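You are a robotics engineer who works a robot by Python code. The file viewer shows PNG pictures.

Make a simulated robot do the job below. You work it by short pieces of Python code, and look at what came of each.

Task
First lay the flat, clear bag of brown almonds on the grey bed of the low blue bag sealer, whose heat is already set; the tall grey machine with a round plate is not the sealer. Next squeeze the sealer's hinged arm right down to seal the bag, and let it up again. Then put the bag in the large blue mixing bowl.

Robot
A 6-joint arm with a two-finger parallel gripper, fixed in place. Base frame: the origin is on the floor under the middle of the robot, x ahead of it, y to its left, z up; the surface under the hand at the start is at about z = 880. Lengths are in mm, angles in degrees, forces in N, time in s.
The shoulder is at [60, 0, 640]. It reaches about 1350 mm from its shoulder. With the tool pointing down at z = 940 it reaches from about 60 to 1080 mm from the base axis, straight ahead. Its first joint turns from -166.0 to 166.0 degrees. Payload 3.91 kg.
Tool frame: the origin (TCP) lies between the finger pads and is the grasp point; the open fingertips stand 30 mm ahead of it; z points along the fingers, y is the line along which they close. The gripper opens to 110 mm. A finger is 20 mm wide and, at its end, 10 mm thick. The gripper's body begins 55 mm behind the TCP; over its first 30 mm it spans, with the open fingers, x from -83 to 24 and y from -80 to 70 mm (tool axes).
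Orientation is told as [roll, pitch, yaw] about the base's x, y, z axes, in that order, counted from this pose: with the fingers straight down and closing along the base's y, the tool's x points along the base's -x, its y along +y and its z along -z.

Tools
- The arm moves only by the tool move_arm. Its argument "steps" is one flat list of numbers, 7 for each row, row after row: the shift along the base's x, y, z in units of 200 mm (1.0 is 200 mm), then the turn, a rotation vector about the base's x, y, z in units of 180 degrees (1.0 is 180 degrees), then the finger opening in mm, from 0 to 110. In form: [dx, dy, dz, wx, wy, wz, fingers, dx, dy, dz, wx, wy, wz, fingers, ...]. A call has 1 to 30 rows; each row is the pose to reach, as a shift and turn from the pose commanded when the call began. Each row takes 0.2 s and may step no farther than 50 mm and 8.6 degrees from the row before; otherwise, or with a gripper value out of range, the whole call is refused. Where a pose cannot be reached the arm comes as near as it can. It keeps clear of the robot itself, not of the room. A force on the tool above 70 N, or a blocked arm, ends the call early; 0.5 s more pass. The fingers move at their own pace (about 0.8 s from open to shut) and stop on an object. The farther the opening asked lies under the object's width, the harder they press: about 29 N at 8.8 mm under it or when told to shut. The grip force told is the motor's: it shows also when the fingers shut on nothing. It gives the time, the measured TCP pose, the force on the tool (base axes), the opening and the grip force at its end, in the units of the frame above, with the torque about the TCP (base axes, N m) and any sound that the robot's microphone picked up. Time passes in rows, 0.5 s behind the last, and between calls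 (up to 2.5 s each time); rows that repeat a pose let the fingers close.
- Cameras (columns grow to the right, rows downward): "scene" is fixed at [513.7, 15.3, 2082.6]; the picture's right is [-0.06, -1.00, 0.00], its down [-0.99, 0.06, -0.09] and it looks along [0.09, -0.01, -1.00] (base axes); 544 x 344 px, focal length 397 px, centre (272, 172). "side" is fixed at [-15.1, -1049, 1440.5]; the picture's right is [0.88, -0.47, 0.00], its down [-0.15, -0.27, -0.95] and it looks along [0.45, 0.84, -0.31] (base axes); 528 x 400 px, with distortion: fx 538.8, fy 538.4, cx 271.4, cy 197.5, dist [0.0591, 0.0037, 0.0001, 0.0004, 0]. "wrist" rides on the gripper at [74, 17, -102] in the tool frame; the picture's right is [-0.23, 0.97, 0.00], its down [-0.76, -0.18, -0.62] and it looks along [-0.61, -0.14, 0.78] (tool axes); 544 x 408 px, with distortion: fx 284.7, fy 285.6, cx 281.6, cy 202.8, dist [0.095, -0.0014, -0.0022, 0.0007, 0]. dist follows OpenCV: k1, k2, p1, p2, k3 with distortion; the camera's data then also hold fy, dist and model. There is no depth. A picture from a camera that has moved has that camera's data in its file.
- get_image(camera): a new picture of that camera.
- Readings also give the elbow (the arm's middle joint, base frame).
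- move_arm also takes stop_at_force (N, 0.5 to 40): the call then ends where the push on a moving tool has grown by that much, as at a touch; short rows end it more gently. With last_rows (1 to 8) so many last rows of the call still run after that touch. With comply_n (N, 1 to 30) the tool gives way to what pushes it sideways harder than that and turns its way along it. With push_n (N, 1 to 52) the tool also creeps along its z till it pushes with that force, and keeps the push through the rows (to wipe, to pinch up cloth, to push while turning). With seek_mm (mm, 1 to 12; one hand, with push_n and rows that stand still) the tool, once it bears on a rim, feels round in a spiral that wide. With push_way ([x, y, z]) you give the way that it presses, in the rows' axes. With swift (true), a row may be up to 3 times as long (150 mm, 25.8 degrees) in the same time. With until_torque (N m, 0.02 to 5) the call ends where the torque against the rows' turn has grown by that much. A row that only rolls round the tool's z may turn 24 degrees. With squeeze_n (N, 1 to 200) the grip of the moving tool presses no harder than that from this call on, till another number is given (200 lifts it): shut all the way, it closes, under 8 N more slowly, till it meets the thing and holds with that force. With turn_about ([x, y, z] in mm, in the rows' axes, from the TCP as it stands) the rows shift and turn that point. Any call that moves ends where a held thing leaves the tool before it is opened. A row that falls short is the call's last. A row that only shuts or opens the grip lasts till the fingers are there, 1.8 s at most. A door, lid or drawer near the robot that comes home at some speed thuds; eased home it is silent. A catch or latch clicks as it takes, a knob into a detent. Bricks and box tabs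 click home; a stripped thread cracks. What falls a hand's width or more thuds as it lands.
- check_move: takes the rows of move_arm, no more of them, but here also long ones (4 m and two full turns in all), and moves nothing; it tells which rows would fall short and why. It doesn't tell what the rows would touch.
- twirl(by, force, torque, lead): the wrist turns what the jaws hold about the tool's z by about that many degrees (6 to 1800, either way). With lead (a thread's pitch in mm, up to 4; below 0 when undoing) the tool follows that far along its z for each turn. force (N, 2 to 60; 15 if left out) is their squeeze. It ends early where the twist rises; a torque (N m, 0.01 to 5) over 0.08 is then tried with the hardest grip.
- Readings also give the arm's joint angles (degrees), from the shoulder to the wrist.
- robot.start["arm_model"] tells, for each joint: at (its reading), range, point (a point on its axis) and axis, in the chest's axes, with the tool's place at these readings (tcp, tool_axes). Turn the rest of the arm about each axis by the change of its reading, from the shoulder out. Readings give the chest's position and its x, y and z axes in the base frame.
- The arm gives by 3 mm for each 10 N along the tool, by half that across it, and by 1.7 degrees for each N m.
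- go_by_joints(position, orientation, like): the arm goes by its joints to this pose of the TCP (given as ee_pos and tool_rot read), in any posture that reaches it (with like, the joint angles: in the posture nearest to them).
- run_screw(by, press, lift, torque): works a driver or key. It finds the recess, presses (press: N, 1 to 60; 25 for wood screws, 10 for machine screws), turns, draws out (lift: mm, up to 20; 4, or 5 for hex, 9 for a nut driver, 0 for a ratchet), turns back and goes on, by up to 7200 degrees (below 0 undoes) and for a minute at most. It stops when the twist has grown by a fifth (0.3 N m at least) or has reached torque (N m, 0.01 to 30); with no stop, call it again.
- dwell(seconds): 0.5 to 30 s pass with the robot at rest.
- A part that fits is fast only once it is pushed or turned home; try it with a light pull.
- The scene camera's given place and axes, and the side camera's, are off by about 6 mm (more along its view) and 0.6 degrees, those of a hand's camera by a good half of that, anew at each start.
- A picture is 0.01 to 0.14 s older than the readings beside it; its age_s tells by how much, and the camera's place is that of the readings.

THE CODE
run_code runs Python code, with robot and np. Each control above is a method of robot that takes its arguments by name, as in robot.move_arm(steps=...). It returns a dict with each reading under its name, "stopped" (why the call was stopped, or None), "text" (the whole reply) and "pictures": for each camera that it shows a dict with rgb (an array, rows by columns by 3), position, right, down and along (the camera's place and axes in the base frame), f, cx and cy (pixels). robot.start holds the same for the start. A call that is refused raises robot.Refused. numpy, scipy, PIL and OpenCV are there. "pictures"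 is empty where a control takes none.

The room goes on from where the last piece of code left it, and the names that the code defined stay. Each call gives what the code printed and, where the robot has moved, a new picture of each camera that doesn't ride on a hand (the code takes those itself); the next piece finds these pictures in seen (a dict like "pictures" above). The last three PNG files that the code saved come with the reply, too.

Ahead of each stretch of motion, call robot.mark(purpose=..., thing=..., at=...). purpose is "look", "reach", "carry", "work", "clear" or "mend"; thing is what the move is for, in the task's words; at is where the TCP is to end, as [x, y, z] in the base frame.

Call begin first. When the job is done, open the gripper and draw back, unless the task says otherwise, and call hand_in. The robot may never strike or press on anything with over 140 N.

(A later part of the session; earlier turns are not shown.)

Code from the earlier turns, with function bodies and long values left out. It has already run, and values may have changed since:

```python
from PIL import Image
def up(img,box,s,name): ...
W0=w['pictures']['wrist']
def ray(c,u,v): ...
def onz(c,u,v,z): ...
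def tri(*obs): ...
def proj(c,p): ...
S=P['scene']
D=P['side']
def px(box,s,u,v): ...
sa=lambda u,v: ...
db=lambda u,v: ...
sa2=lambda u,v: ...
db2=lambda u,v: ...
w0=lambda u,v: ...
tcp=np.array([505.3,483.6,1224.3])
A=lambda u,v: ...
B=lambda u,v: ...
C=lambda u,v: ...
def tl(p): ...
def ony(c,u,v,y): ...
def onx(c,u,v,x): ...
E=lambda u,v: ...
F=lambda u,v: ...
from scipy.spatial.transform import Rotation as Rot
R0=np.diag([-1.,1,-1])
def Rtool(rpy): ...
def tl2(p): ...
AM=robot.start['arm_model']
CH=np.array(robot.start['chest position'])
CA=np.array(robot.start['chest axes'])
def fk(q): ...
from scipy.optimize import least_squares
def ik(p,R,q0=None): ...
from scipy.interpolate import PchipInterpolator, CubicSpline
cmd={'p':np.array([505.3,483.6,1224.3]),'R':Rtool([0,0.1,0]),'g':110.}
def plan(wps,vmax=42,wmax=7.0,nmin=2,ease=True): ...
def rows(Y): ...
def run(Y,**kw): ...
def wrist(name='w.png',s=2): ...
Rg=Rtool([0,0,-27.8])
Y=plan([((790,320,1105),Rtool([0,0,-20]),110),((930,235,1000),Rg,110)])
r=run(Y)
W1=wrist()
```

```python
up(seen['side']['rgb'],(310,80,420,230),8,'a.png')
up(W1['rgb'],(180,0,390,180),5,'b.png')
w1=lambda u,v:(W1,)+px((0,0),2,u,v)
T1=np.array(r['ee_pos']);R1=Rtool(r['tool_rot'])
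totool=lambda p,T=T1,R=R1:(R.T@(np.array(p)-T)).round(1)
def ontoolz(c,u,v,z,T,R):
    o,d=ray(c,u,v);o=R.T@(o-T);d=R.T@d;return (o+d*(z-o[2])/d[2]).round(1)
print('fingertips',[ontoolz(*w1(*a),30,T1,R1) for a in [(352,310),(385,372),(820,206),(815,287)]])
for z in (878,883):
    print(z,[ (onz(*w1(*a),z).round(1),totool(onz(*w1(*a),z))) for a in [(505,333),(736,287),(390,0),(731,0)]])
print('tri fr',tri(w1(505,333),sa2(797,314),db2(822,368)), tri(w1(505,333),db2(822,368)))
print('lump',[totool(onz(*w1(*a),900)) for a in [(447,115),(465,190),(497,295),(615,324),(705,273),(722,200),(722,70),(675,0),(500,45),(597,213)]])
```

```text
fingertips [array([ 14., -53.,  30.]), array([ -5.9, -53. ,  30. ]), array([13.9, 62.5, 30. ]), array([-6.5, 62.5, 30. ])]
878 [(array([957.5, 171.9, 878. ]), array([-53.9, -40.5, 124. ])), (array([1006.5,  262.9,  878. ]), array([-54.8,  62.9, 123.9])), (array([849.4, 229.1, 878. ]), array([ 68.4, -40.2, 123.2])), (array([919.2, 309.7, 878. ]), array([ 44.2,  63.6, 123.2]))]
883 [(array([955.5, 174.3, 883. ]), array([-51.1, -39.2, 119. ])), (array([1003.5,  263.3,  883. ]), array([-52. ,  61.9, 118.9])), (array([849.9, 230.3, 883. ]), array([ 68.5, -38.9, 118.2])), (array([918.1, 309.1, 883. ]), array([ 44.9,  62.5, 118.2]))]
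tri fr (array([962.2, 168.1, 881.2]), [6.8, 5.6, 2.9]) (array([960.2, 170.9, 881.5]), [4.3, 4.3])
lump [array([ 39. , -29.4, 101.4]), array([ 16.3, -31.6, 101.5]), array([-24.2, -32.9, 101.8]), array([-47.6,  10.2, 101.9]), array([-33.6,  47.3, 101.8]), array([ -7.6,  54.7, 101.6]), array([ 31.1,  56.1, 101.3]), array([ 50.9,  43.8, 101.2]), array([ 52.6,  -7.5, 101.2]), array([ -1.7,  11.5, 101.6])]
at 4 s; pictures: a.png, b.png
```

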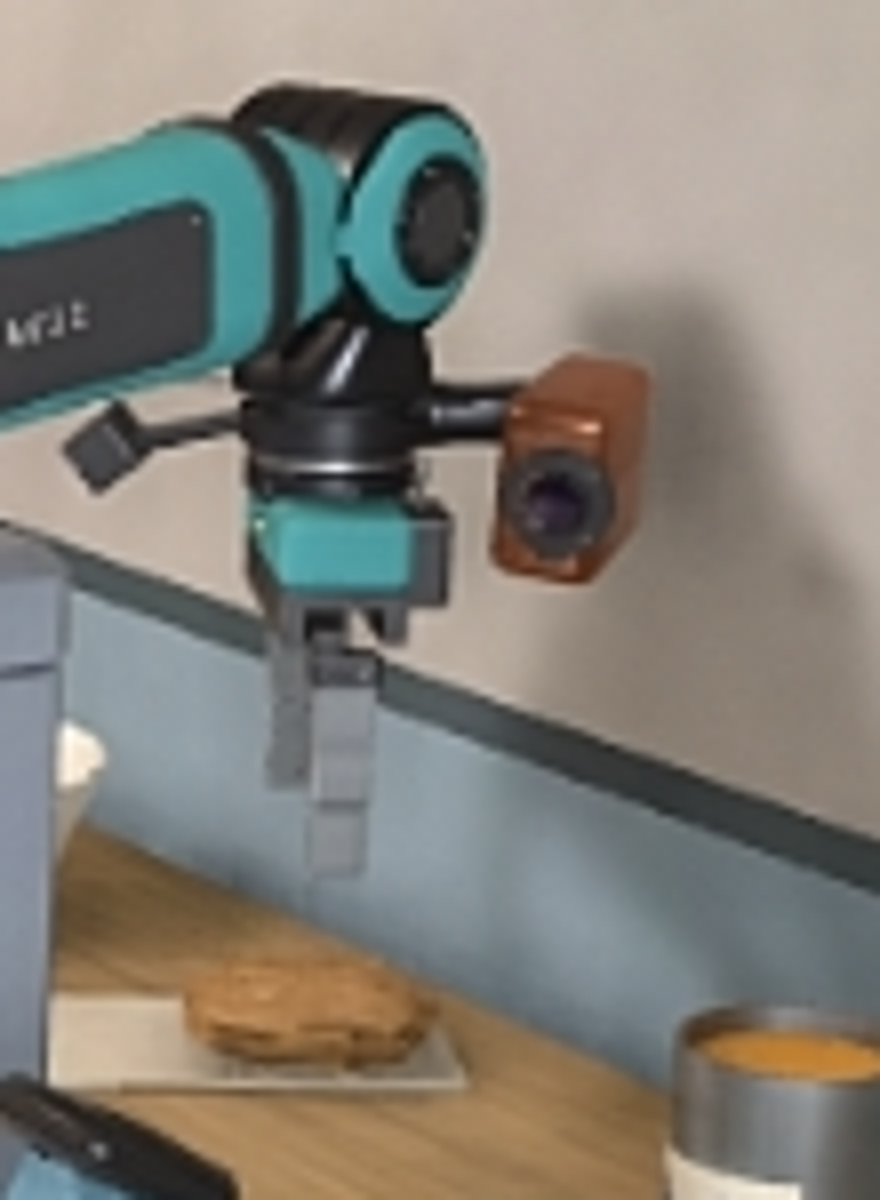

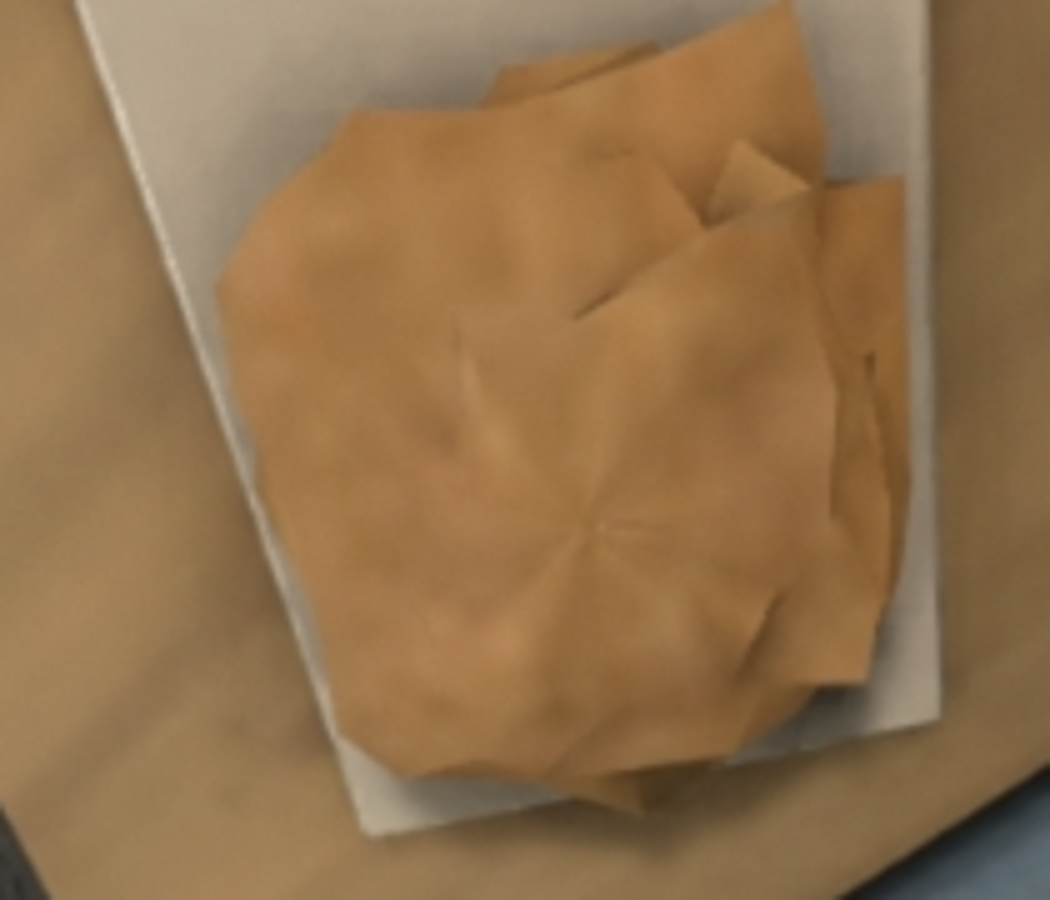

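```python
D1=seen['side'];S1=seen['scene']
up(S1['rgb'],(70,125,150,185),12,'a.png')
up(S1['rgb'],(240,50,440,250),5,'b.png')
up(W0['rgb'],(0,90,400,280),3,'c.png')
```

```text
at 4 s; pictures: a.png, b.png, c.png
```

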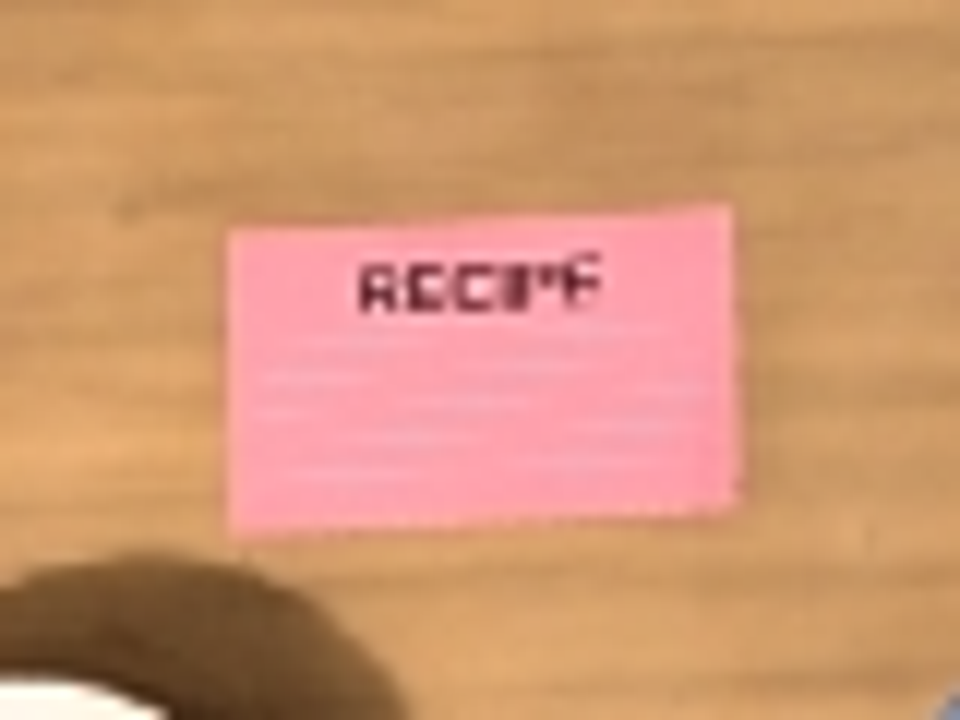

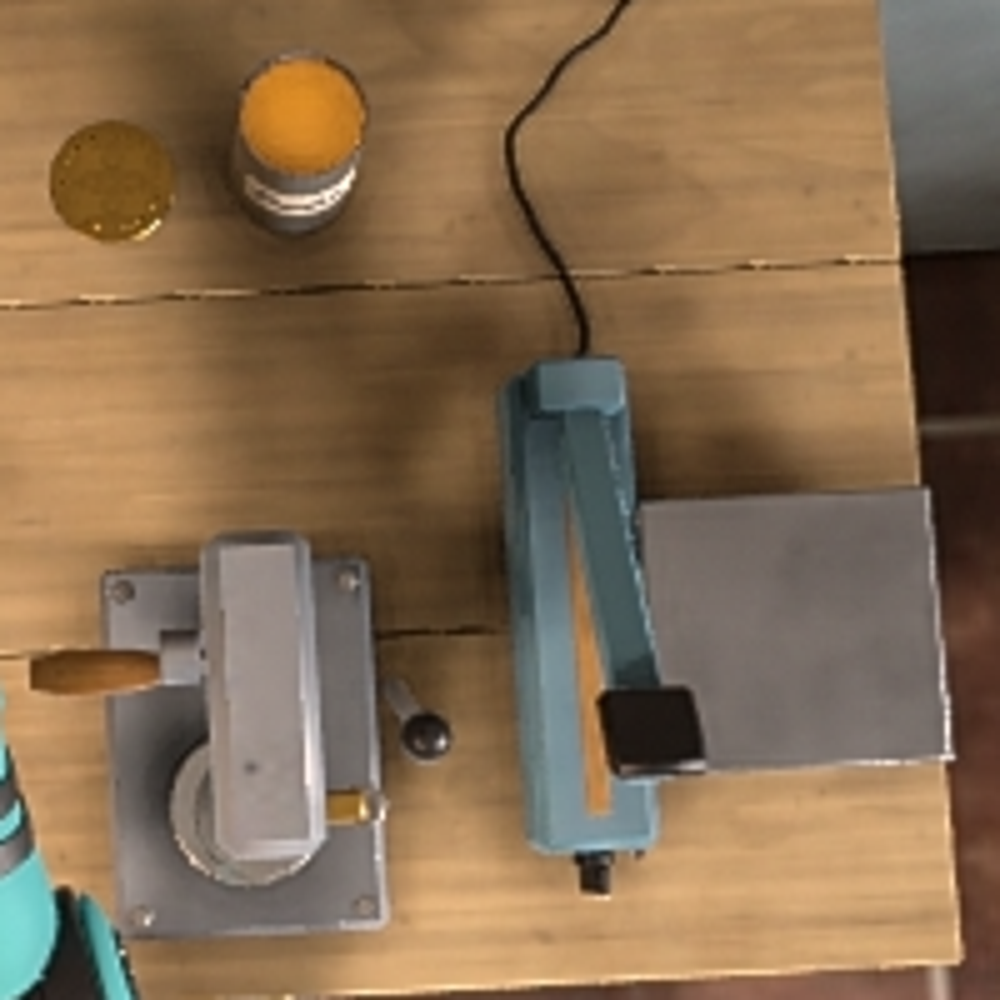

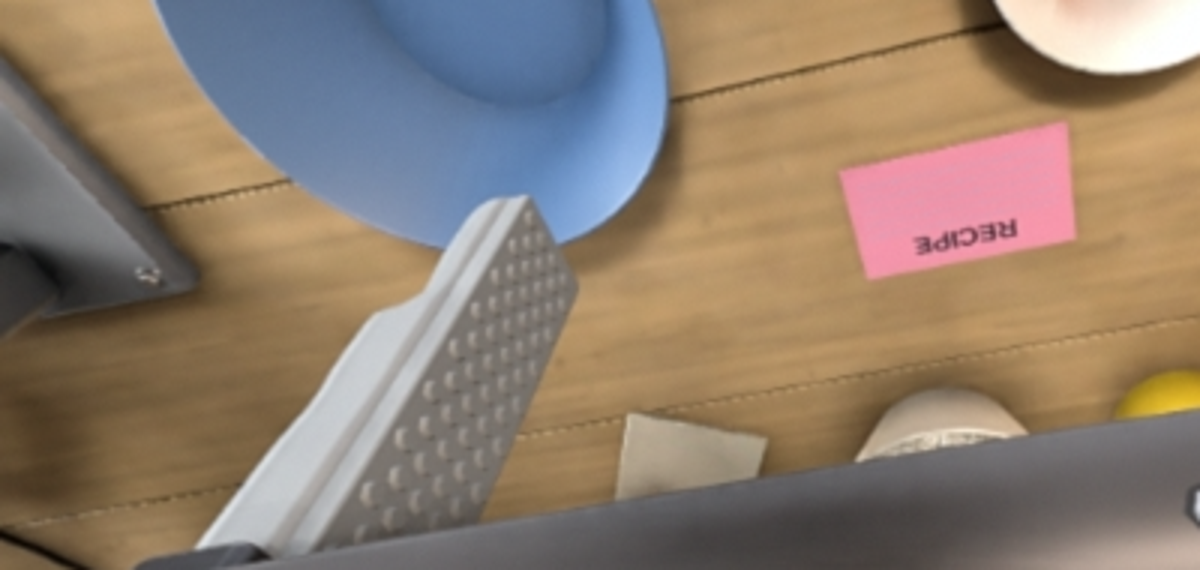

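```python
T0=tcp.copy();R00=Rtool([0,0.1,0])
CAM={'S':(S,None),'D':(D,None),'W0':(W0,R00),'W1':(W1,R1)}
def corr(name,x):
    c,R=CAM[name];k={'S':0,'D':6}.get(name,12)
    ax=np.array([c['right'],c['down'],c['along']],float).T
    c2=dict(c);c2['position']=np.array(c['position'])+ax@x[k:k+3]
    a2=ax@Rot.from_rotvec(x[k+3:k+6],degrees=True).as_matrix()
    c2['right'],c2['down'],c2['along']=a2.T
    return c2
def o(n,box,s,u,v): return (n,)+px(box,s,u,v)
sN=lambda u,v:o('S',(70,125),12,u,v); sM=lambda u,v:o('S',(240,50),5,u,v); sG=lambda u,v:o('S',(150,40),12,u,v)
wN=lambda u,v:o('W0',(0,90),3,u,v); wB=lambda u,v:o('W1',(180,0),5,u,v); wF=lambda u,v:o('W1',(0,0),2,u,v)
dB=lambda u,v:o('D',(170,130),4,u,v); dC=lambda u,v:o('D',(270,200),6,u,v); dG=lambda u,v:o('D',(300,185),12,u,v); dH=lambda u,v:o('D',(310,80),8,u,v)
ties={ # name:(obs, level)
'n1':([sN(228,230),wN(1075,239)],'t'),'n2':([sN(732,204),wN(869,279)],'t'),'n3':([sN(742,505),wN(838,171)],'t'),'n4':([sN(232,533),wN(1067,122)],'t'),
'fr':([sG(797,314),dG(820,366),wB(366,835)],'s'),'fl':([sG(450,153),wB(940,718)],'s'),'nl':([sG(158,742),wN(767,437)],'s'),'nr':([sG(513,908),wN(629,412)],'s'),
'lid':([sM(113,181),dC(655,211),wF(183,388)],None),
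'scr_bl':([sM(122,591),wN(148,274)],'p'),'scr_br':([sM(347,579),dB(628,541)],'p'),'scr_fr':([sM(364,906),dB(330,609)],'p'),'scr_fl':([sM(142,916),dB(235,519)],'p'),
'bed_nr':([sM(954,759),dC(643,843)],'b'),'bed_fr':([sM(929,489),dC(1060,712)],'b'),'bed_fl':([sM(641,502),dC(697,485)],'b'),
'strip':([sM(600,814),dC(204,546)],None),'ball':([sM(426,735),dC(160,81)],None),'can':([sM(303,113),dC(840,62)],None),
}
known=[(T0+R00@np.array([0,-65,30]),o('D',(140,0),8,420,887),1.),(T0+R00@np.array([0,-65,30]),o('S',(0,150),8,727,585),1.),
 (T0+R00@np.array([0,55,30]),o('D',(140,0),8,312,843),1.),
 (T1+R1@np.array([0,-65,30]),dH(336,877),.7),(T1+R1@np.array([0,55,30]),dH(290,787),1.)]
known+=[(T1+R1@np.array(p),wF(*a),1.5) for p,a in [((10,-55,30),(352,310)),((-10,-55,30),(385,372)),((10,55,30),(820,206)),((-10,55,30),(815,287))]]
def bundle():
    names=list(ties)
    x0=np.r_[np.zeros(18),880,883,902,935,np.concatenate([tri(*[(CAM[n][0],u,v) for n,u,v in ties[k][0]])[0] for k in names])]
    sig=np.array([4,4,8,.4,.4,.4]*2+[2.5,2.5,5,.25,.25,.25])
    def f(x):
        cs={n:corr(n,x) for n in CAM};res=[x[:18]/sig,[(x[18]-880)/4,(x[19]-x[18]-3)/1.]]
        for i,k in enumerate(names):
            p=x[22+3*i:25+3*i]
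            for n,u,v in ties[k][0]: res.append((proj(cs[n],p)[0]-[u,v])/.5)
            if ties[k][1]: res.append([(p[2]-x[18+'tspb'.index(ties[k][1])])/.5])
        for p,(n,u,v),s in known: res.append((proj(cs[n],p)[0]-[u,v])/s)
        return np.concatenate(res)
    sol=least_squares(f,x0,loss='soft_l1');x=sol.x
    sd=np.sqrt(np.diag(np.linalg.inv(sol.jac.T@sol.jac)))
    print(x[:18].reshape(3,6).round(2),x[18:22].round(1),sd[18:22].round(1),'rms',np.sqrt(np.mean(sol.fun**2)).round(2),'known',sol.fun[-2*len(known):].round(1))
    return x,{k:x[22+3*i:25+3*i].round(1) for i,k in enumerate(names)}
X,PT=bundle()
for k,v in PT.items(): print(k,v)
print([totool(PT[k]) for k in ('fr','fl','nl','nr')])
```

```text
[[-2.18 -0.8  16.25 -0.21 -0.21 -0.08]
 [-4.92  2.42  4.43 -0.04  0.02 -0.05]
 [-2.72  2.28  9.48 -0.13 -0.25 -0.16]] [879.7 882.5 899.  927.7] [2.  1.9 1.9 2.3] rms 0.53 known [ 0.2  0.2 -0.3 -0.3 -0.1  0.2  0.6 -0.7  0.6 -0.5 -0.1 -0.7  0.5  0.4
 -0.4 -0.5 -0.4  0.4]
n1 [737.6 564.3 879.7]
n2 [737.8 437.8 879.7]
n3 [661.3 436.4 879.8]
n4 [661.4 564.2 879.8]
fr [957.7 168.7 882.5]
fl [1003.8  255.5  882.5]
nl [855.1 336.8 882.5]
nr [808.8 249.4 882.5]
lid [884.1  31.9 879.6]
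scr_bl [633.1  38.6 898.9]
scr_br [632.9 -94.6 898.9]
scr_fr [441.5 -92.1 899. ]
scr_fl [442.6  37.7 899. ]
bed_nr [ 508.2 -430.6  927.8]
bed_fr [ 663.9 -431.1  927.6]
bed_fl [ 664.9 -264.2  927.6]
strip [ 488.6 -227.1  929.5]
ball [ 536.  -115.4 1049.1]
can [887.  -78.5 987. ]
[array([-55.6, -43.2, 119.6]), array([-55.9,  55.1, 119.4]), array([113.5,  57.7, 118.2]), array([113.7, -41.2, 118.4])]
at 4 s; pictures: none, as the robot has not moved
```

```python
G=T1+R1@np.array([2,6.4,0]);G[2]=915.5;print(G)
Rg=Rtool([0,0,-27.3])
Gc=G+np.array([1,1,0])
robot.mark(purpose='reach',thing='bag of almonds',at=G.round().tolist())
Y=plan([(np.r_[Gc[:2],950],Rg,110),(Gc,Rg,110)],vmax=26)
Y=np.vstack([Y,Y[-1:],np.r_[Y[-1,:6],0][None]])
r=run(Y,squeeze_n=20)
W2=wrist()
up(robot.get_image(camera='side')['pictures']['side']['rgb'],(310,130,410,230),9,'a.png')
```

```text
[929.2158201 239.9940238 915.5      ]
time: 7.5
ee_pos: [929.5, 240.0, 918.4]
tool_rot: [-0.1, 0.1, -27.3]
ft_force: [0.0, -0.1, 2.8]
mean force: [-0.33, 0.02, 0.85]
moment: [0.05, 0.01, 0.03]
gripper_width: 78.2
grasp_force: 9.4
joint angles: [-15.4, 31.1, 0.0, 63.2, -0.1, 85.4, 42.7]
elbow: [390.1, 92.3, 1124.6]
joints allow a turn about the tool's z of: [130.0, -210.0]
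chest position: [62.9, 0.5, 639.6]
chest axes: [[1.0, 0.0, -0.0052], [0.0, 1.0, -0.0012], [0.0052, 0.0012, 1.0]]
at 8 s; pictures: scene, side, w.png, a.png
```

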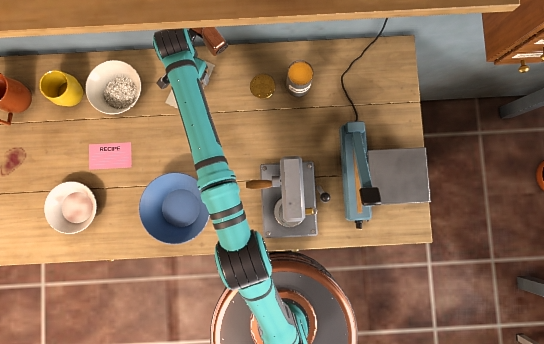

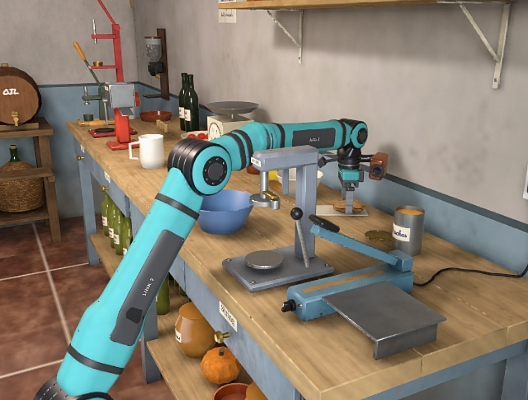

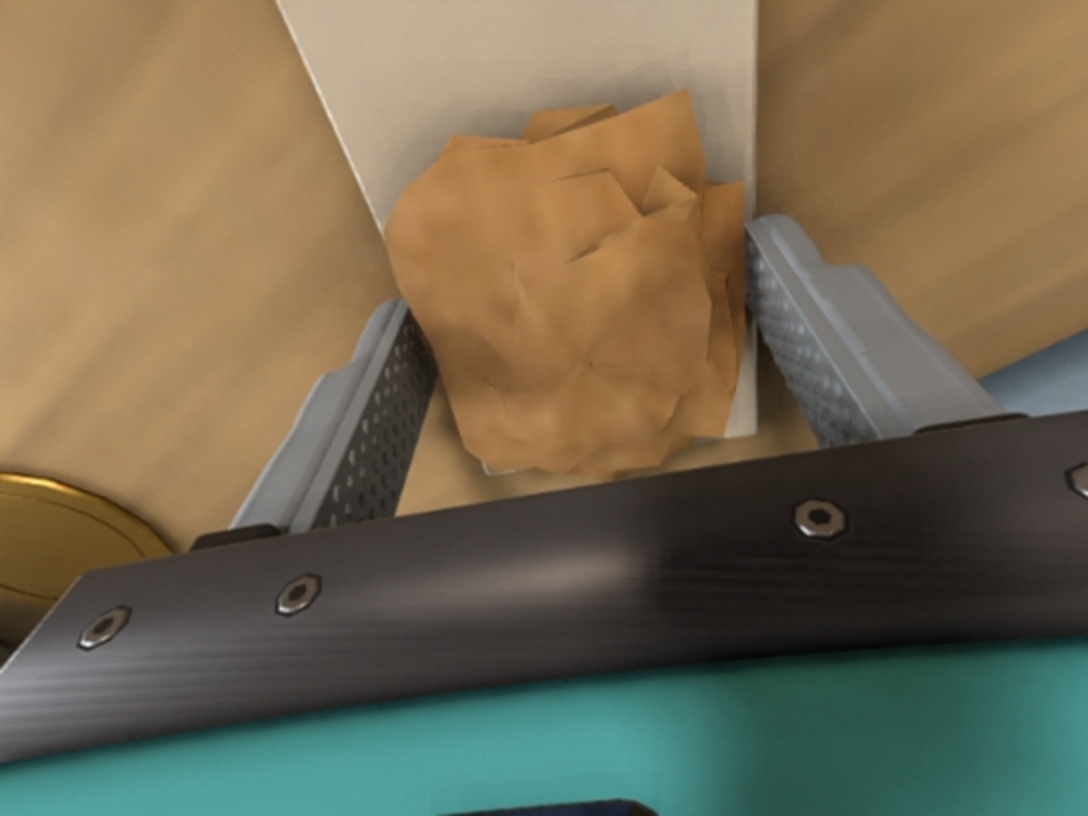

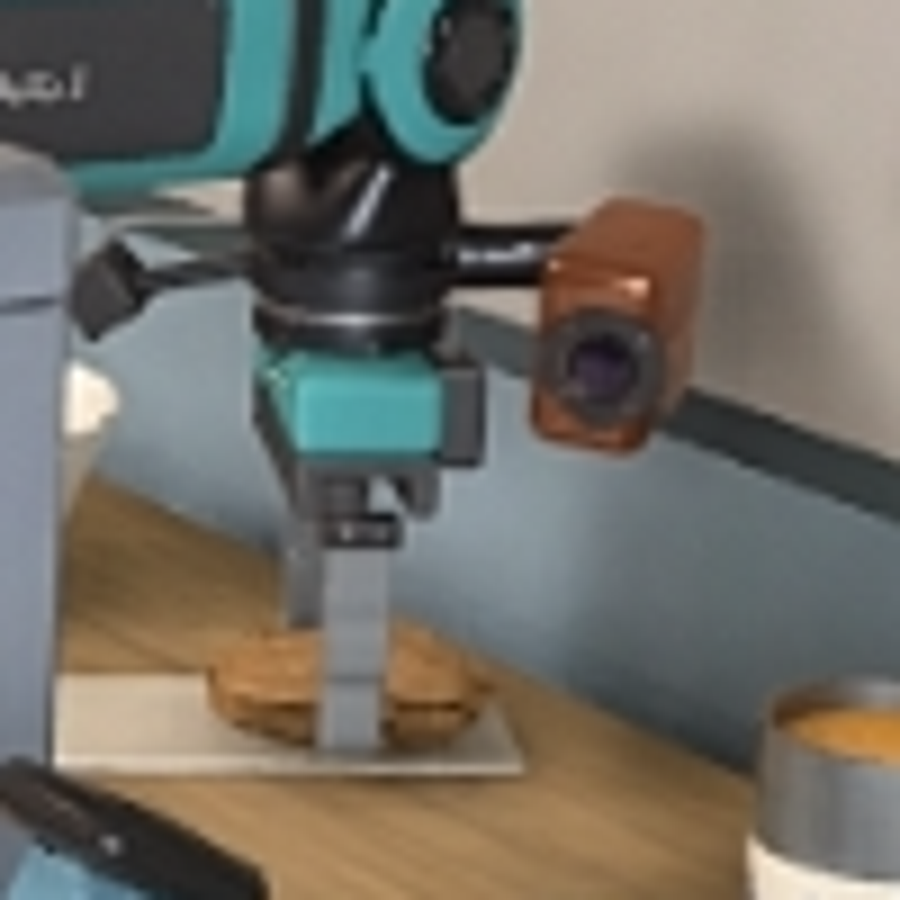

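```python
T2=np.array(r['ee_pos']);R2=Rtool(r['tool_rot'])
robot.mark(purpose='carry',thing='bag of almonds',at=[590,-313,966])
Y=plan([((926,238,950),Rg,0),((895,205,1020),Rtool([0,0,-32]),0)],vmax=30)
r=run(Y)
W3=wrist();T3=np.array(r['ee_pos']);R3=Rtool(r['tool_rot'])
up(robot.get_image(camera='side')['pictures']['side']['rgb'],(290,90,410,230),8,'a.png')
```

```text
time: 9.2
ee_pos: [894.2, 203.9, 1022.0]
tool_rot: [-0.2, -0.1, -31.7]
ft_force: [-0.1, 0.3, -1.5]
moment: [-0.01, -0.01, -0.01]
gripper_width: 69.2
grasp_force: 15.1
joint angles: [-13.8, 26.7, 0.0, 59.3, -0.2, 93.6, 45.6]
elbow: [357.8, 72.2, 1147.2]
joints allow a turn about the tool's z of: [120.0, -210.0]
chest position: [62.8, 0.4, 639.6]
chest axes: [[1.0, 0.0001, -0.005], [-0.0001, 1.0, -0.001], [0.005, 0.001, 1.0]]
at 9 s; pictures: scene, side, w.png, a.png
```

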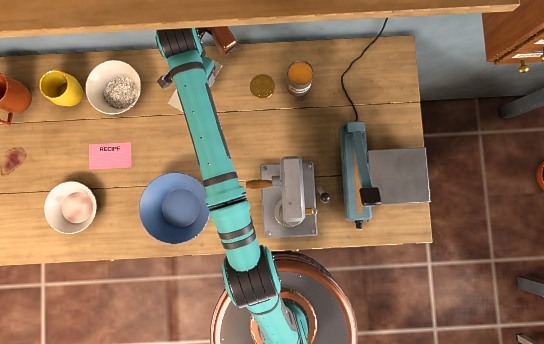

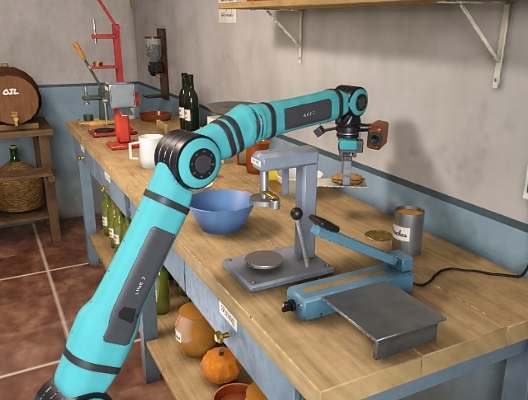

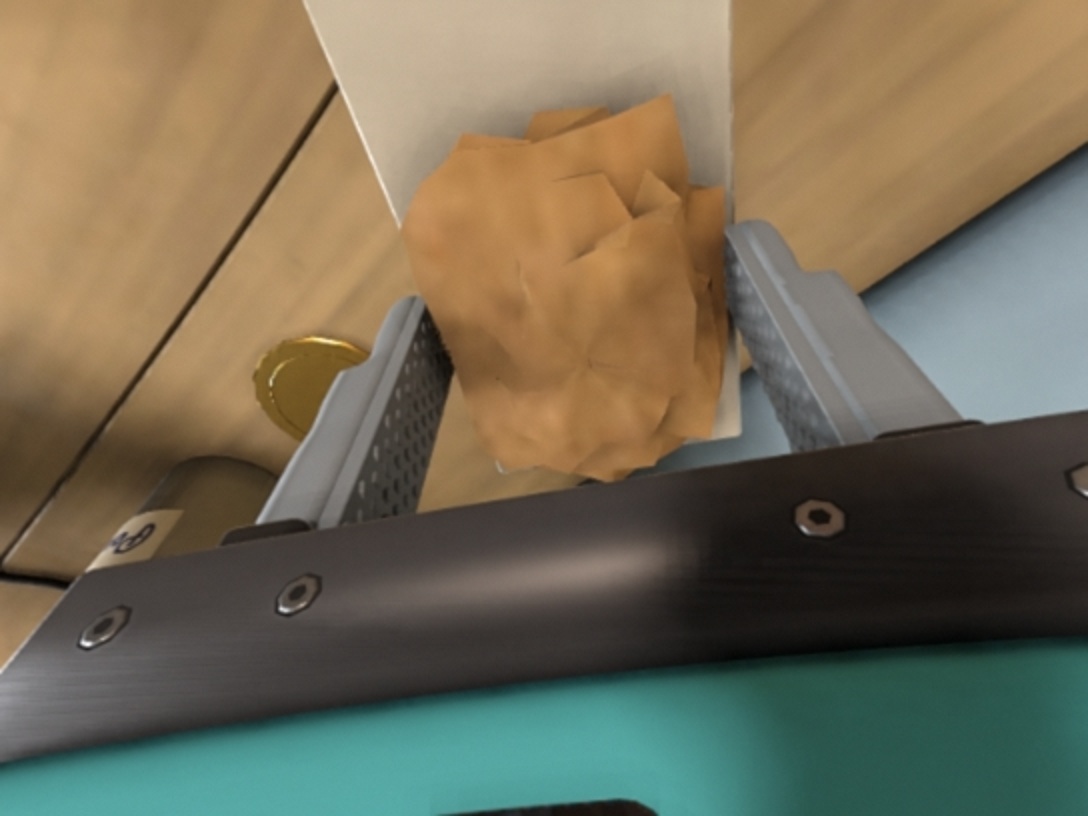

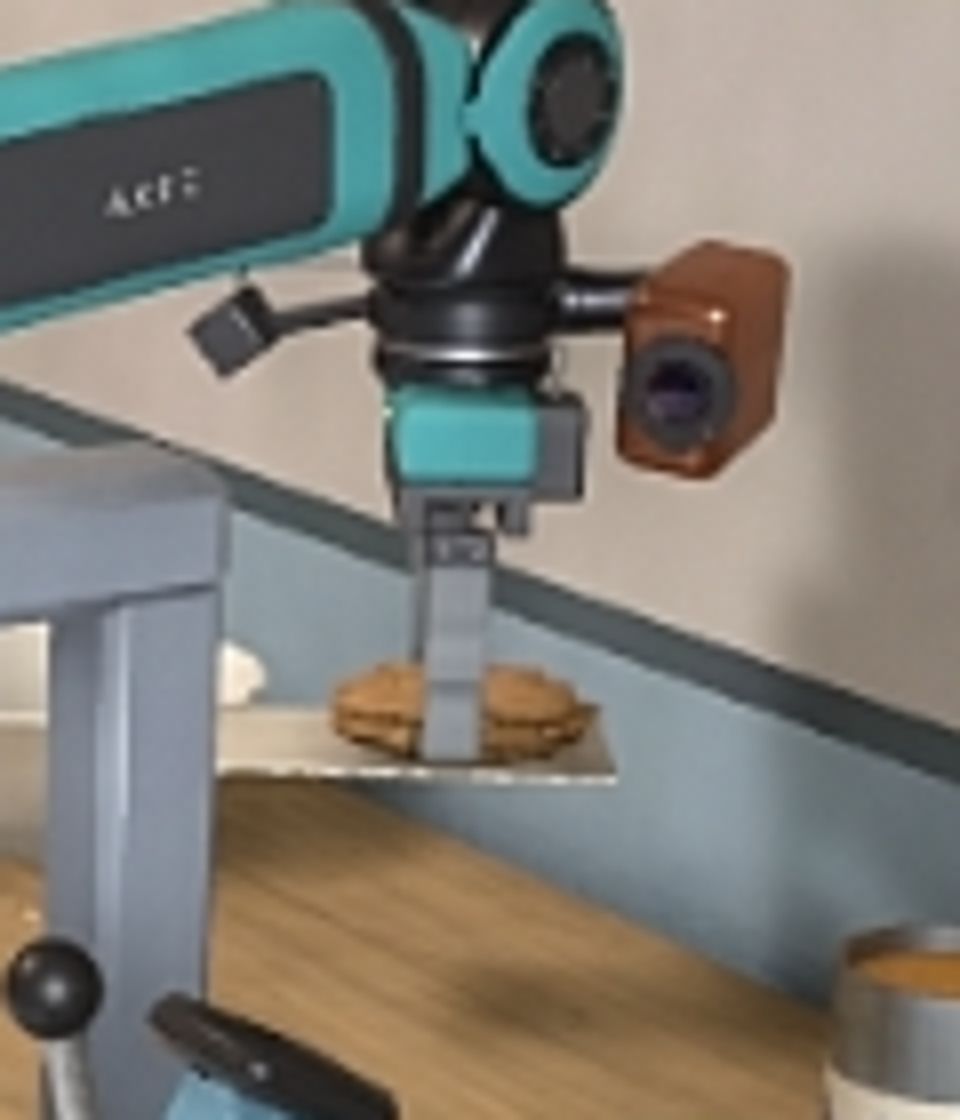

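```python
Sc=corr('S',X);Dc=corr('D',X)
print('press top',tri((Sc,)+sM(312,858)[1:],(Dc,)+dB(377,100)[1:]),tri((Sc,)+sM(305,535)[1:],(Dc,)+dB(590,80)[1:]))
print('pad',tri((Sc,)+sM(704,768)[1:],(Dc,)+dC(268,100)[1:]),tri((Sc,)+sM(694,688)[1:],(Dc,)+dC(416,176)[1:]))
for n,a in dict(armtip_bot=(283,212),armtip_top=(303,168),armbase_bot=(748,392),armbase_top=(770,352)).items(): print(n,ony(Dc,*dC(*a)[1:],-240))
print('strip', [onz(Dc,*dC(*a)[1:],929).round(1) for a in [(195,538),(213,555),(665,420),(688,432)]])
print('strip S', [onz(Sc,*sM(*a)[1:],929).round(1) for a in [(589,814),(611,814),(567,500)]])
def boxd(p,lo,hi): return np.linalg.norm(np.maximum(0,np.maximum(np.array(lo)-p,p-np.array(hi))),axis=-1)
def segd(p,a,b):
    a=np.array(a,float);b=np.array(b,float);t=np.clip((p-a)@(b-a)/((b-a)@(b-a)),0,1);return np.linalg.norm(p-a-t[:,None]*(b-a),axis=1)
OBS={'presstop':lambda p:boxd(p,(480,-58,1125),(635,12,1172)),'presscol':lambda p:boxd(p,(575,-55,880),(635,25,1172)),
'presshandle':lambda p:segd(p,(580,20,1058),(580,85,1058))-13,'ball':lambda p:segd(p,(536,-115,1049),(590,-95,905))-15,'brass':lambda p:boxd(p,(460,-90,1030),(545,15,1085)),
'can':lambda p:boxd(p,(848,-118,880),(926,-40,992)),'shelf':lambda p:boxd(p,(790,-400,1468),(1040,900,1500)),'wall':lambda p:1038-p[:,0],
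'bracket':lambda p:segd(p,(1030,-162,1360),(850,-162,1470))-10,
'sealarm':lambda p:segd(p,(510,-228,1057),(710,-228,951))-14,'pad':lambda p:np.minimum(segd(p,(498,-245,1090),(548,-245,1060)),segd(p,(498,-211,1090),(548,-211,1060)))-9,
'hinge':lambda p:boxd(p,(705,-256,880),(750,-200,965))}
def boxpts(lo,hi,n=5): return np.array(np.meshgrid(*[np.linspace(a,b,n) for a,b in zip(lo,hi)])).reshape(3,-1).T
HAND={'body':boxpts((-46,-75,-105),(26,72,-52)),'house':boxpts((-105,-90,-162),(-52,10,-72)),'cam':boxpts((62,-2,-124),(98,32,-90),3),'fing':boxpts((-10,-60,-52),(10,60,30),4)}
BAG=boxpts((-58,-50,35),(113,50,39),7)
def clear(Y,bag=True,q=None,obs=None):
    obs=obs or OBS;out={}
    q=np.array(r['joint angles'] if q is None else q)
    for i,y in enumerate(Y):
        R=Rot.from_rotvec(y[3:6],degrees=True).as_matrix()@cmd['R'];q=ik(y[:3],R,q);pts,t,T=fk(q)
        parts={k:(v@R.T+y[:3],0) for k,v in HAND.items()}
        if bag: parts['bag']=(BAG@R.T+y[:3],0)
        parts['fore']=(np.linspace(pts[4],pts[5],15),55);parts['elbow']=(np.linspace(pts[3],pts[4],5),70);parts['upper']=(np.linspace(pts[1],pts[3],10),70);parts['wrist']=(np.linspace(pts[5],pts[6],4),55)
        for k,(p,rad) in parts.items():
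            for n,f in obs.items():
                d=float(f(p).min()-rad)
                if d<out.get((k,n),(45,))[0]: out[(k,n)]=(round(d),i)
    return out
Rp=Rtool([0,0,-90])
wps=[((845,130,1090),Rtool([0,0,-42]),0),((790,-60,1115),Rtool([0,0,-62]),0),((705,-280,1105),Rtool([0,0,-82]),0),((615,-385,1050),Rp,0),((590,-375,985),Rp,0)]
Y=plan(wps,vmax=42);print(len(Y),clear(Y))
print(clear(plan(wps+[((588,-313,972),Rp,0),((588,-313,966),Rp,0)])[-4:]))
```

```text
press top (array([ 486.9,  -47.9, 1167.9]), [6.2, 6.2]) (array([ 627.2,  -50.8, 1164.3]), [0.8, 0.8])
pad (array([ 506.6, -242.1, 1088.7]), [5.6, 5.6]) (array([ 551.5, -251.3, 1057.5]), [0.5, 0.5])
armtip_bot [ 508.1 -240.  1049.1]
armtip_top [ 515.1 -240.  1062.8]
armbase_bot [ 706.  -240.   943.2]
armbase_top [ 714.8 -240.   956.8]
strip [array([ 489.8, -220.2,  929. ]), array([ 489. , -233.1,  929. ]), array([ 685.1, -221.5,  929. ]), array([ 686.1, -233. ,  929. ])]
strip S [array([ 488.2, -220.6,  929. ]), array([ 487.6, -233.1,  929. ]), array([ 668.8, -221.3,  929. ])]
21 {('elbow', 'presstop'): (13, 2), ('elbow', 'presscol'): (34, 0), ('fore', 'presstop'): (35, 4), ('bag', 'presscol'): (41, 10), ('bag', 'sealarm'): (19, 16), ('bag', 'pad'): (41, 16), ('cam', 'pad'): (44, 20)}
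{('bag', 'sealarm'): (26, 1), ('cam', 'sealarm'): (21, 3), ('cam', 'pad'): (29, 3), ('body', 'pad'): (33, 3), ('wrist', 'pad'): (25, 3), ('fore', 'pad'): (38, 3), ('wrist', 'sealarm'): (45, 3)}
at 9 s; pictures: none, as the robot has not moved
```

```python
wps=[((850,165,1100),Rtool([0,0,-40]),0),((795,-30,1135),Rtool([0,0,-60]),0),((720,-280,1120),Rtool([0,0,-81]),0),((635,-385,1065),Rp,0),((592,-385,1005),Rp,0),((588,-365,980),Rp,0)]
Y=plan(wps,vmax=42);c=clear(Y);print(len(Y),c)
if min(v[0] for v in c.values())>=22:
    r=run(Y)
    W4=wrist();T4=np.array(r['ee_pos']);R4=Rtool(r['tool_rot'])
    D4=robot.get_image(camera='side')['pictures']['side'];S4=robot.get_image(camera='scene')['pictures']['scene']
    up(D4['rgb'],(270,170,460,370),6,'a.png');up(S4['rgb'],(320,110,460,250),7,'b.png')
```

```text
22 {('elbow', 'presstop'): (19, 0), ('elbow', 'presscol'): (36, 0), ('fore', 'presstop'): (43, 4), ('bag', 'sealarm'): (30, 18), ('cam', 'pad'): (36, 21)}
at 9 s; pictures: none, as the robot has not moved
```

```python
print(clear(Y[1:6]))
r=run(Y)
W4=wrist();T4=np.array(r['ee_pos']);R4=Rtool(r['tool_rot'])
D4=robot.get_image(camera='side')['pictures']['side'];S4=robot.get_image(camera='scene')['pictures']['scene']
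up(D4['rgb'],(270,170,460,370),6,'a.png');up(S4['rgb'],(320,110,460,250),7,'b.png')
```

```text
{('elbow', 'presstop'): (20, 0), ('elbow', 'presscol'): (42, 0), ('fore', 'presstop'): (43, 3)}
time: 14.7
ee_pos: [585.3, -366.1, 981.1]
tool_rot: [-0.1, 0.0, -89.8]
ft_force: [0.0, -0.6, -2.9]
moment: [0.0, 0.02, 0.04]
gripper_width: 69.2
grasp_force: 15.3
joint angles: [34.9, 4.2, 0.0, 94.7, -0.1, 81.0, 54.9]
elbow: [133.4, -51.6, 1228.8]
joints allow a turn about the tool's z of: [110.0, -220.0]
chest position: [61.6, -1.6, 640.5]
chest axes: [[1.0, 0.0, -0.003], [0.0, 1.0, 0.0014], [0.003, -0.0014, 1.0]]
at 15 s; pictures: scene, side, w.png, a.png, b.png
```

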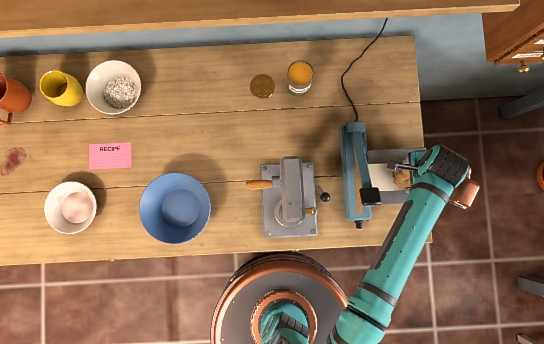

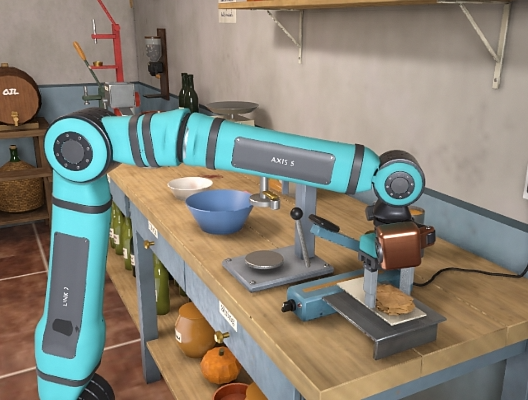

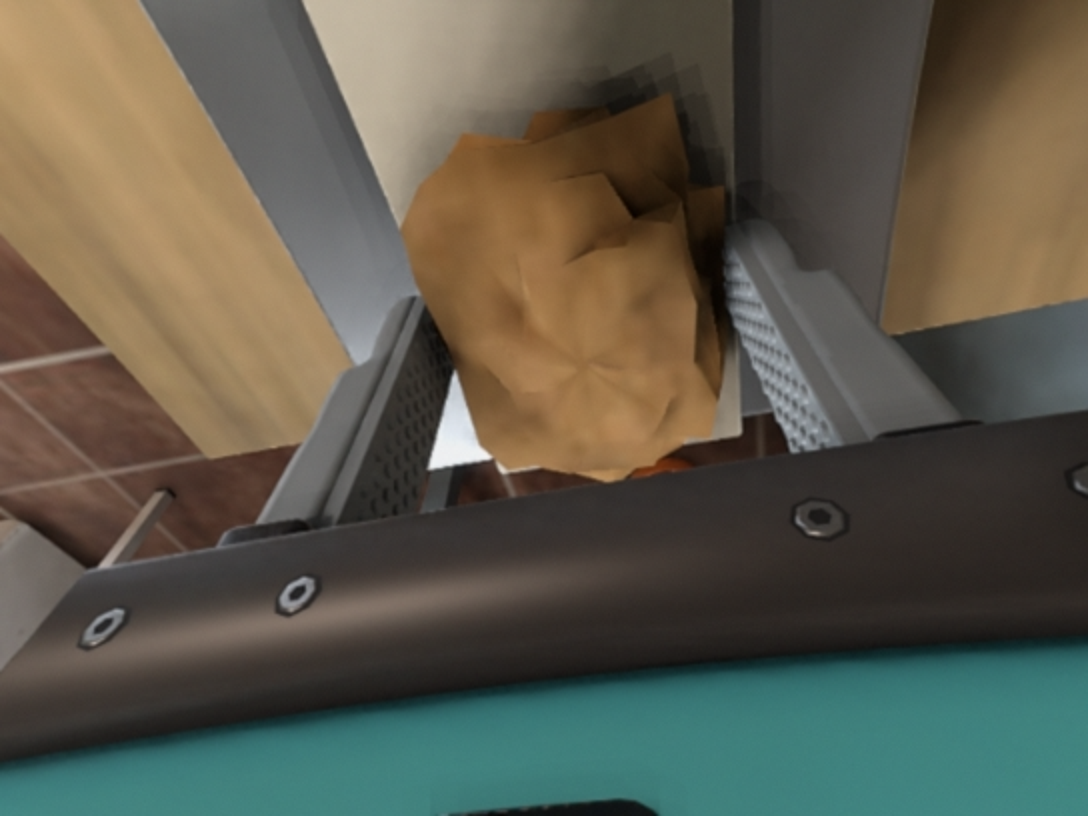

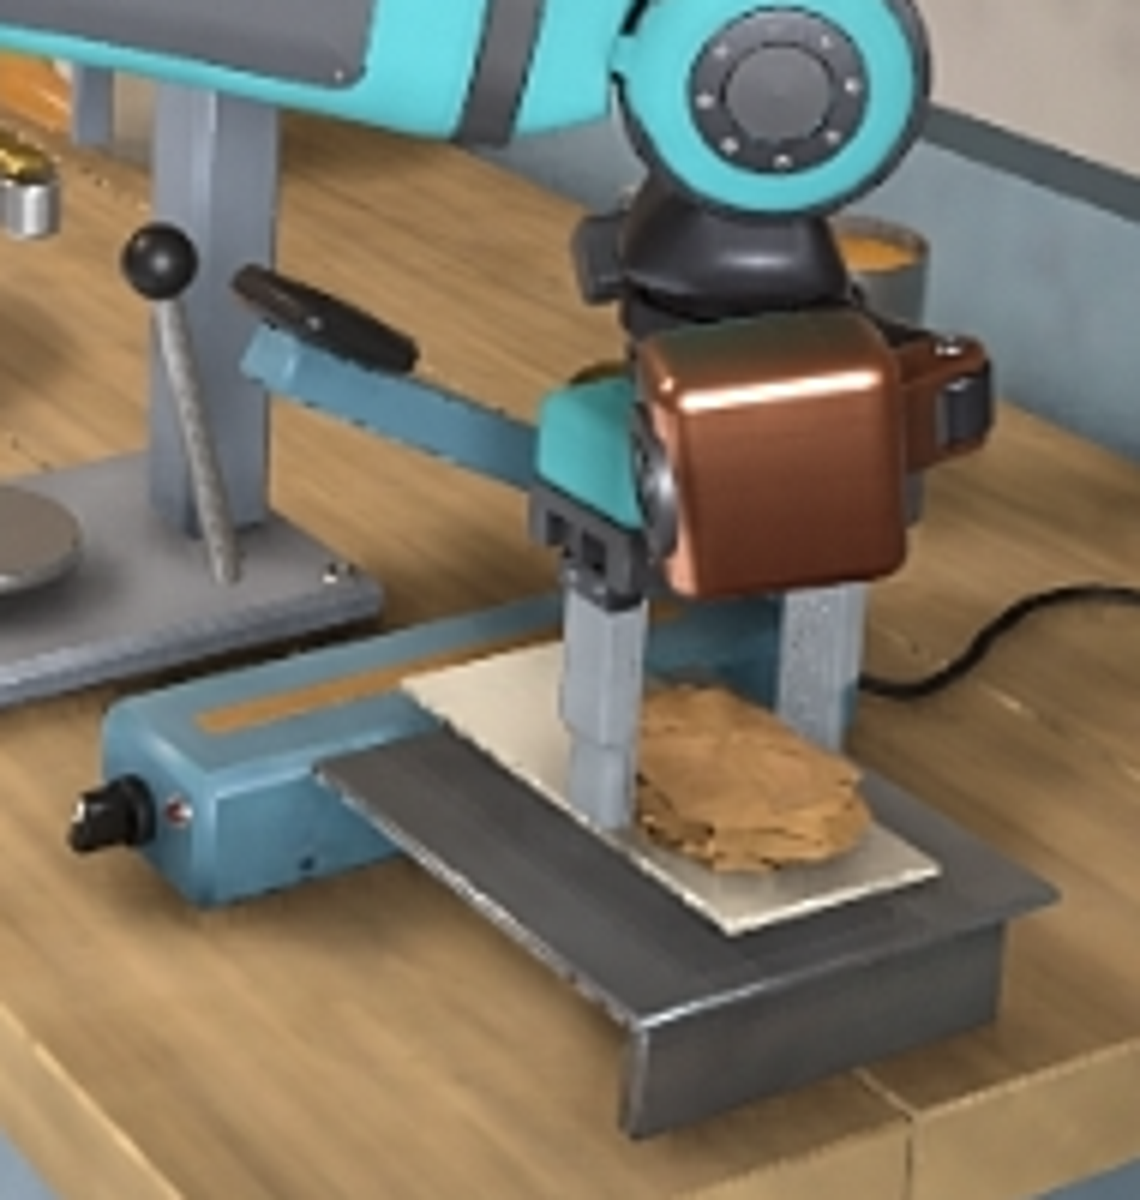

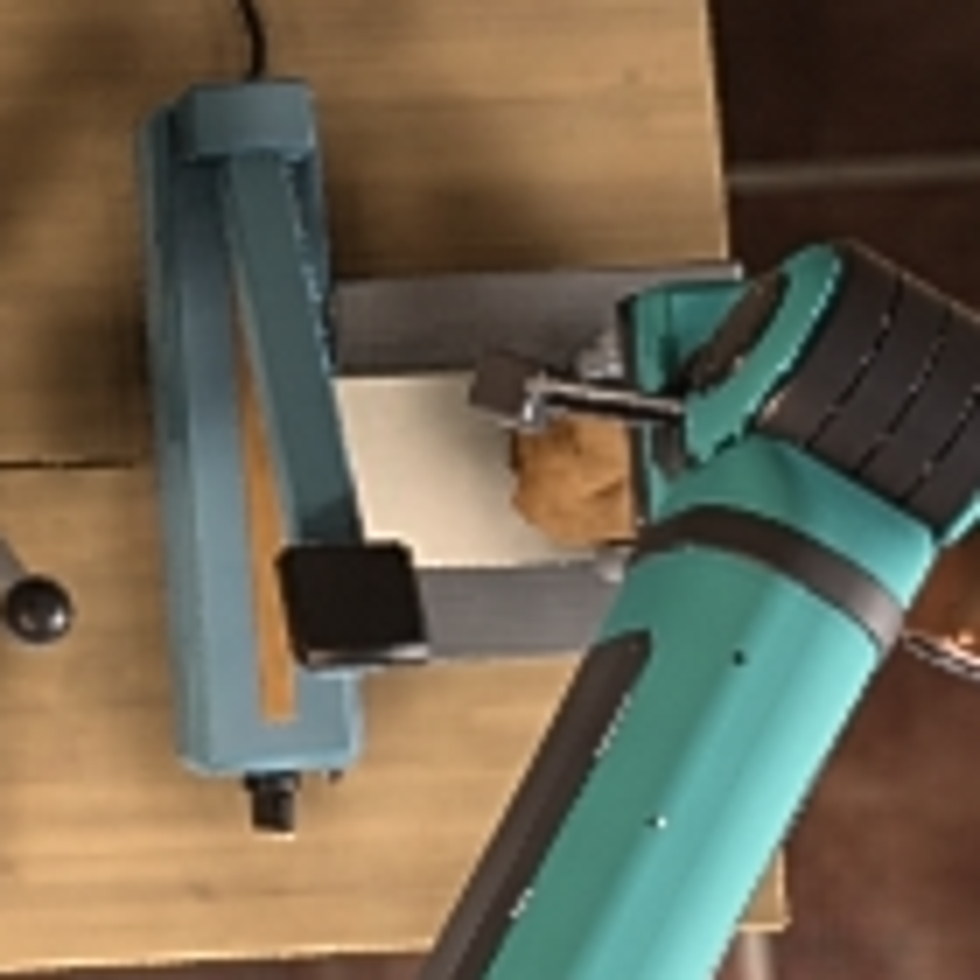

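```python
CAM['W4']=(W4,R4);W4c=corr('W4',X)
dE=lambda u,v:px((270,170),6,u,v)
zb=T4[2]-36
print('bag corners',[onz(Dc,*dE(*a),zb).round(1) for a in [(400,681),(733,932),(941,870)]])
print('tri corner',tri((Dc,)+dE(941,870),(W4c,)+px((0,0),2,742,433)))
print('bed edges wrist',[onz(W4c,*px((0,0),2,*a),928).round(1) for a in [(141,0),(352,362),(934,0),(880,325),(430,469),(770,411)]])
print('table corner',onz(W4c,*px((0,0),2,208,458),880).round(1),onz(Sc,*sM(961,962)[1:],880).round(1))
print('bag edges wrist',[onz(W4c,*px((0,0),2,*a),zb).round(1) for a in [(302,0),(400,228),(734,0),(742,433)]])
print('lump front',[onz(W4c,*px((0,0),2,*a),zb+15).round(1) for a in [(463,134),(540,112),(671,94)]])
print('finger',proj(Dc,T4+R4@np.array([-10,-44.6,30])),proj(Dc,T4+R4@np.array([10,-44.6,30])),dE(607,831),dE(573,812))
```

```text
bag corners [array([ 546.8, -255.6,  945.1]), array([ 542.5, -426.3,  945.1]), array([ 618.7, -427.5,  945.1])]
tri corner (array([ 623.1, -424.9,  943.3]), [1.4, 1.4])
bed edges wrist [array([ 510.3, -294.7,  928. ]), array([ 509.9, -384.2,  928. ]), array([ 666.9, -330.1,  928. ]), array([ 666.8, -406.6,  928. ]), array([ 516.1, -433.7,  928. ]), array([ 636.6, -432.8,  928. ])]
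table corner [ 393.6 -447.3  880. ] [ 388.3 -443.2  880. ]
bag edges wrist [array([ 548.3, -300.2,  945.1]), array([ 548.2, -342.2,  945.1]), array([ 624.9, -317.4,  945.1]), array([ 624. , -424.4,  945.1])]
lump front [array([ 572.6, -323.5,  960.1]), array([ 587.5, -323.1,  960.1]), array([ 610.9, -325.8,  960.1])]
finger [[372.50075385 308.62900883]] [[365.48086074 303.63369339]] (370.75, 308.08333333333337) (365.0833333333333, 304.91666666666663)
at 15 s; pictures: none, as the robot has not moved
```

```python
Y=plan([((589,-335,975),Rp,0),((589,-311.5,971),Rp,0)],vmax=20)
r=run(Y)
Y=plan([((589,-311.5,962),Rp,0)],vmax=2.5,ease=False)
r=run(Y,stop_at_force=3)
W5=wrist();T5=np.array(r['ee_pos']);R5=Rtool(r['tool_rot'])
D5=robot.get_image(camera='side')['pictures']['side'];S5=robot.get_image(camera='scene')['pictures']['scene']
up(D5['rgb'],(270,170,460,370),6,'a.png');up(S5['rgb'],(320,110,460,250),7,'b.png')
```

```text
time: 16.1
ee_pos: [587.5, -312.2, 973.0]
tool_rot: [-0.1, 0.0, -89.8]
ft_force: [-0.4, 0.7, -1.3]
moment: [-0.05, 0.0, -0.03]
gripper_width: 69.2
grasp_force: 14.8
joint angles: [30.7, 1.6, 0.0, 98.5, -0.1, 79.8, 59.2]
elbow: [115.5, -32.2, 1231.1]
joints allow a turn about the tool's z of: [110.0, -230.0]
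chest position: [61.6, -1.4, 640.5]
chest axes: [[1.0, -0.0001, -0.0029], [0.0001, 1.0, 0.0011], [0.0029, -0.0011, 1.0]]
time: 17.4
ee_pos: [586.6, -313.5, 969.2]
tool_rot: [-0.1, 0.0, -89.8]
ft_force: [-0.6, 0.5, -1.3]
moment: [-0.01, 0.05, -0.01]
gripper_width: 69.2
grasp_force: 15.3
joint angles: [30.7, 1.7, 0.0, 98.9, -0.1, 79.4, 59.2]
elbow: [115.2, -30.6, 1230.5]
joints allow a turn about the tool's z of: [110.0, -230.0]
chest position: [61.6, -1.5, 640.5]
chest axes: [[1.0, 0.0, -0.0029], [0.0, 1.0, 0.0012], [0.0029, -0.0012, 1.0]]
stopped in row 4: the force on the tool changed by as much as was asked; the commanded pose now lies on the row's line, as far along as the tool got
at 17 s; pictures: scene, side, w.png, a.png, b.png
```

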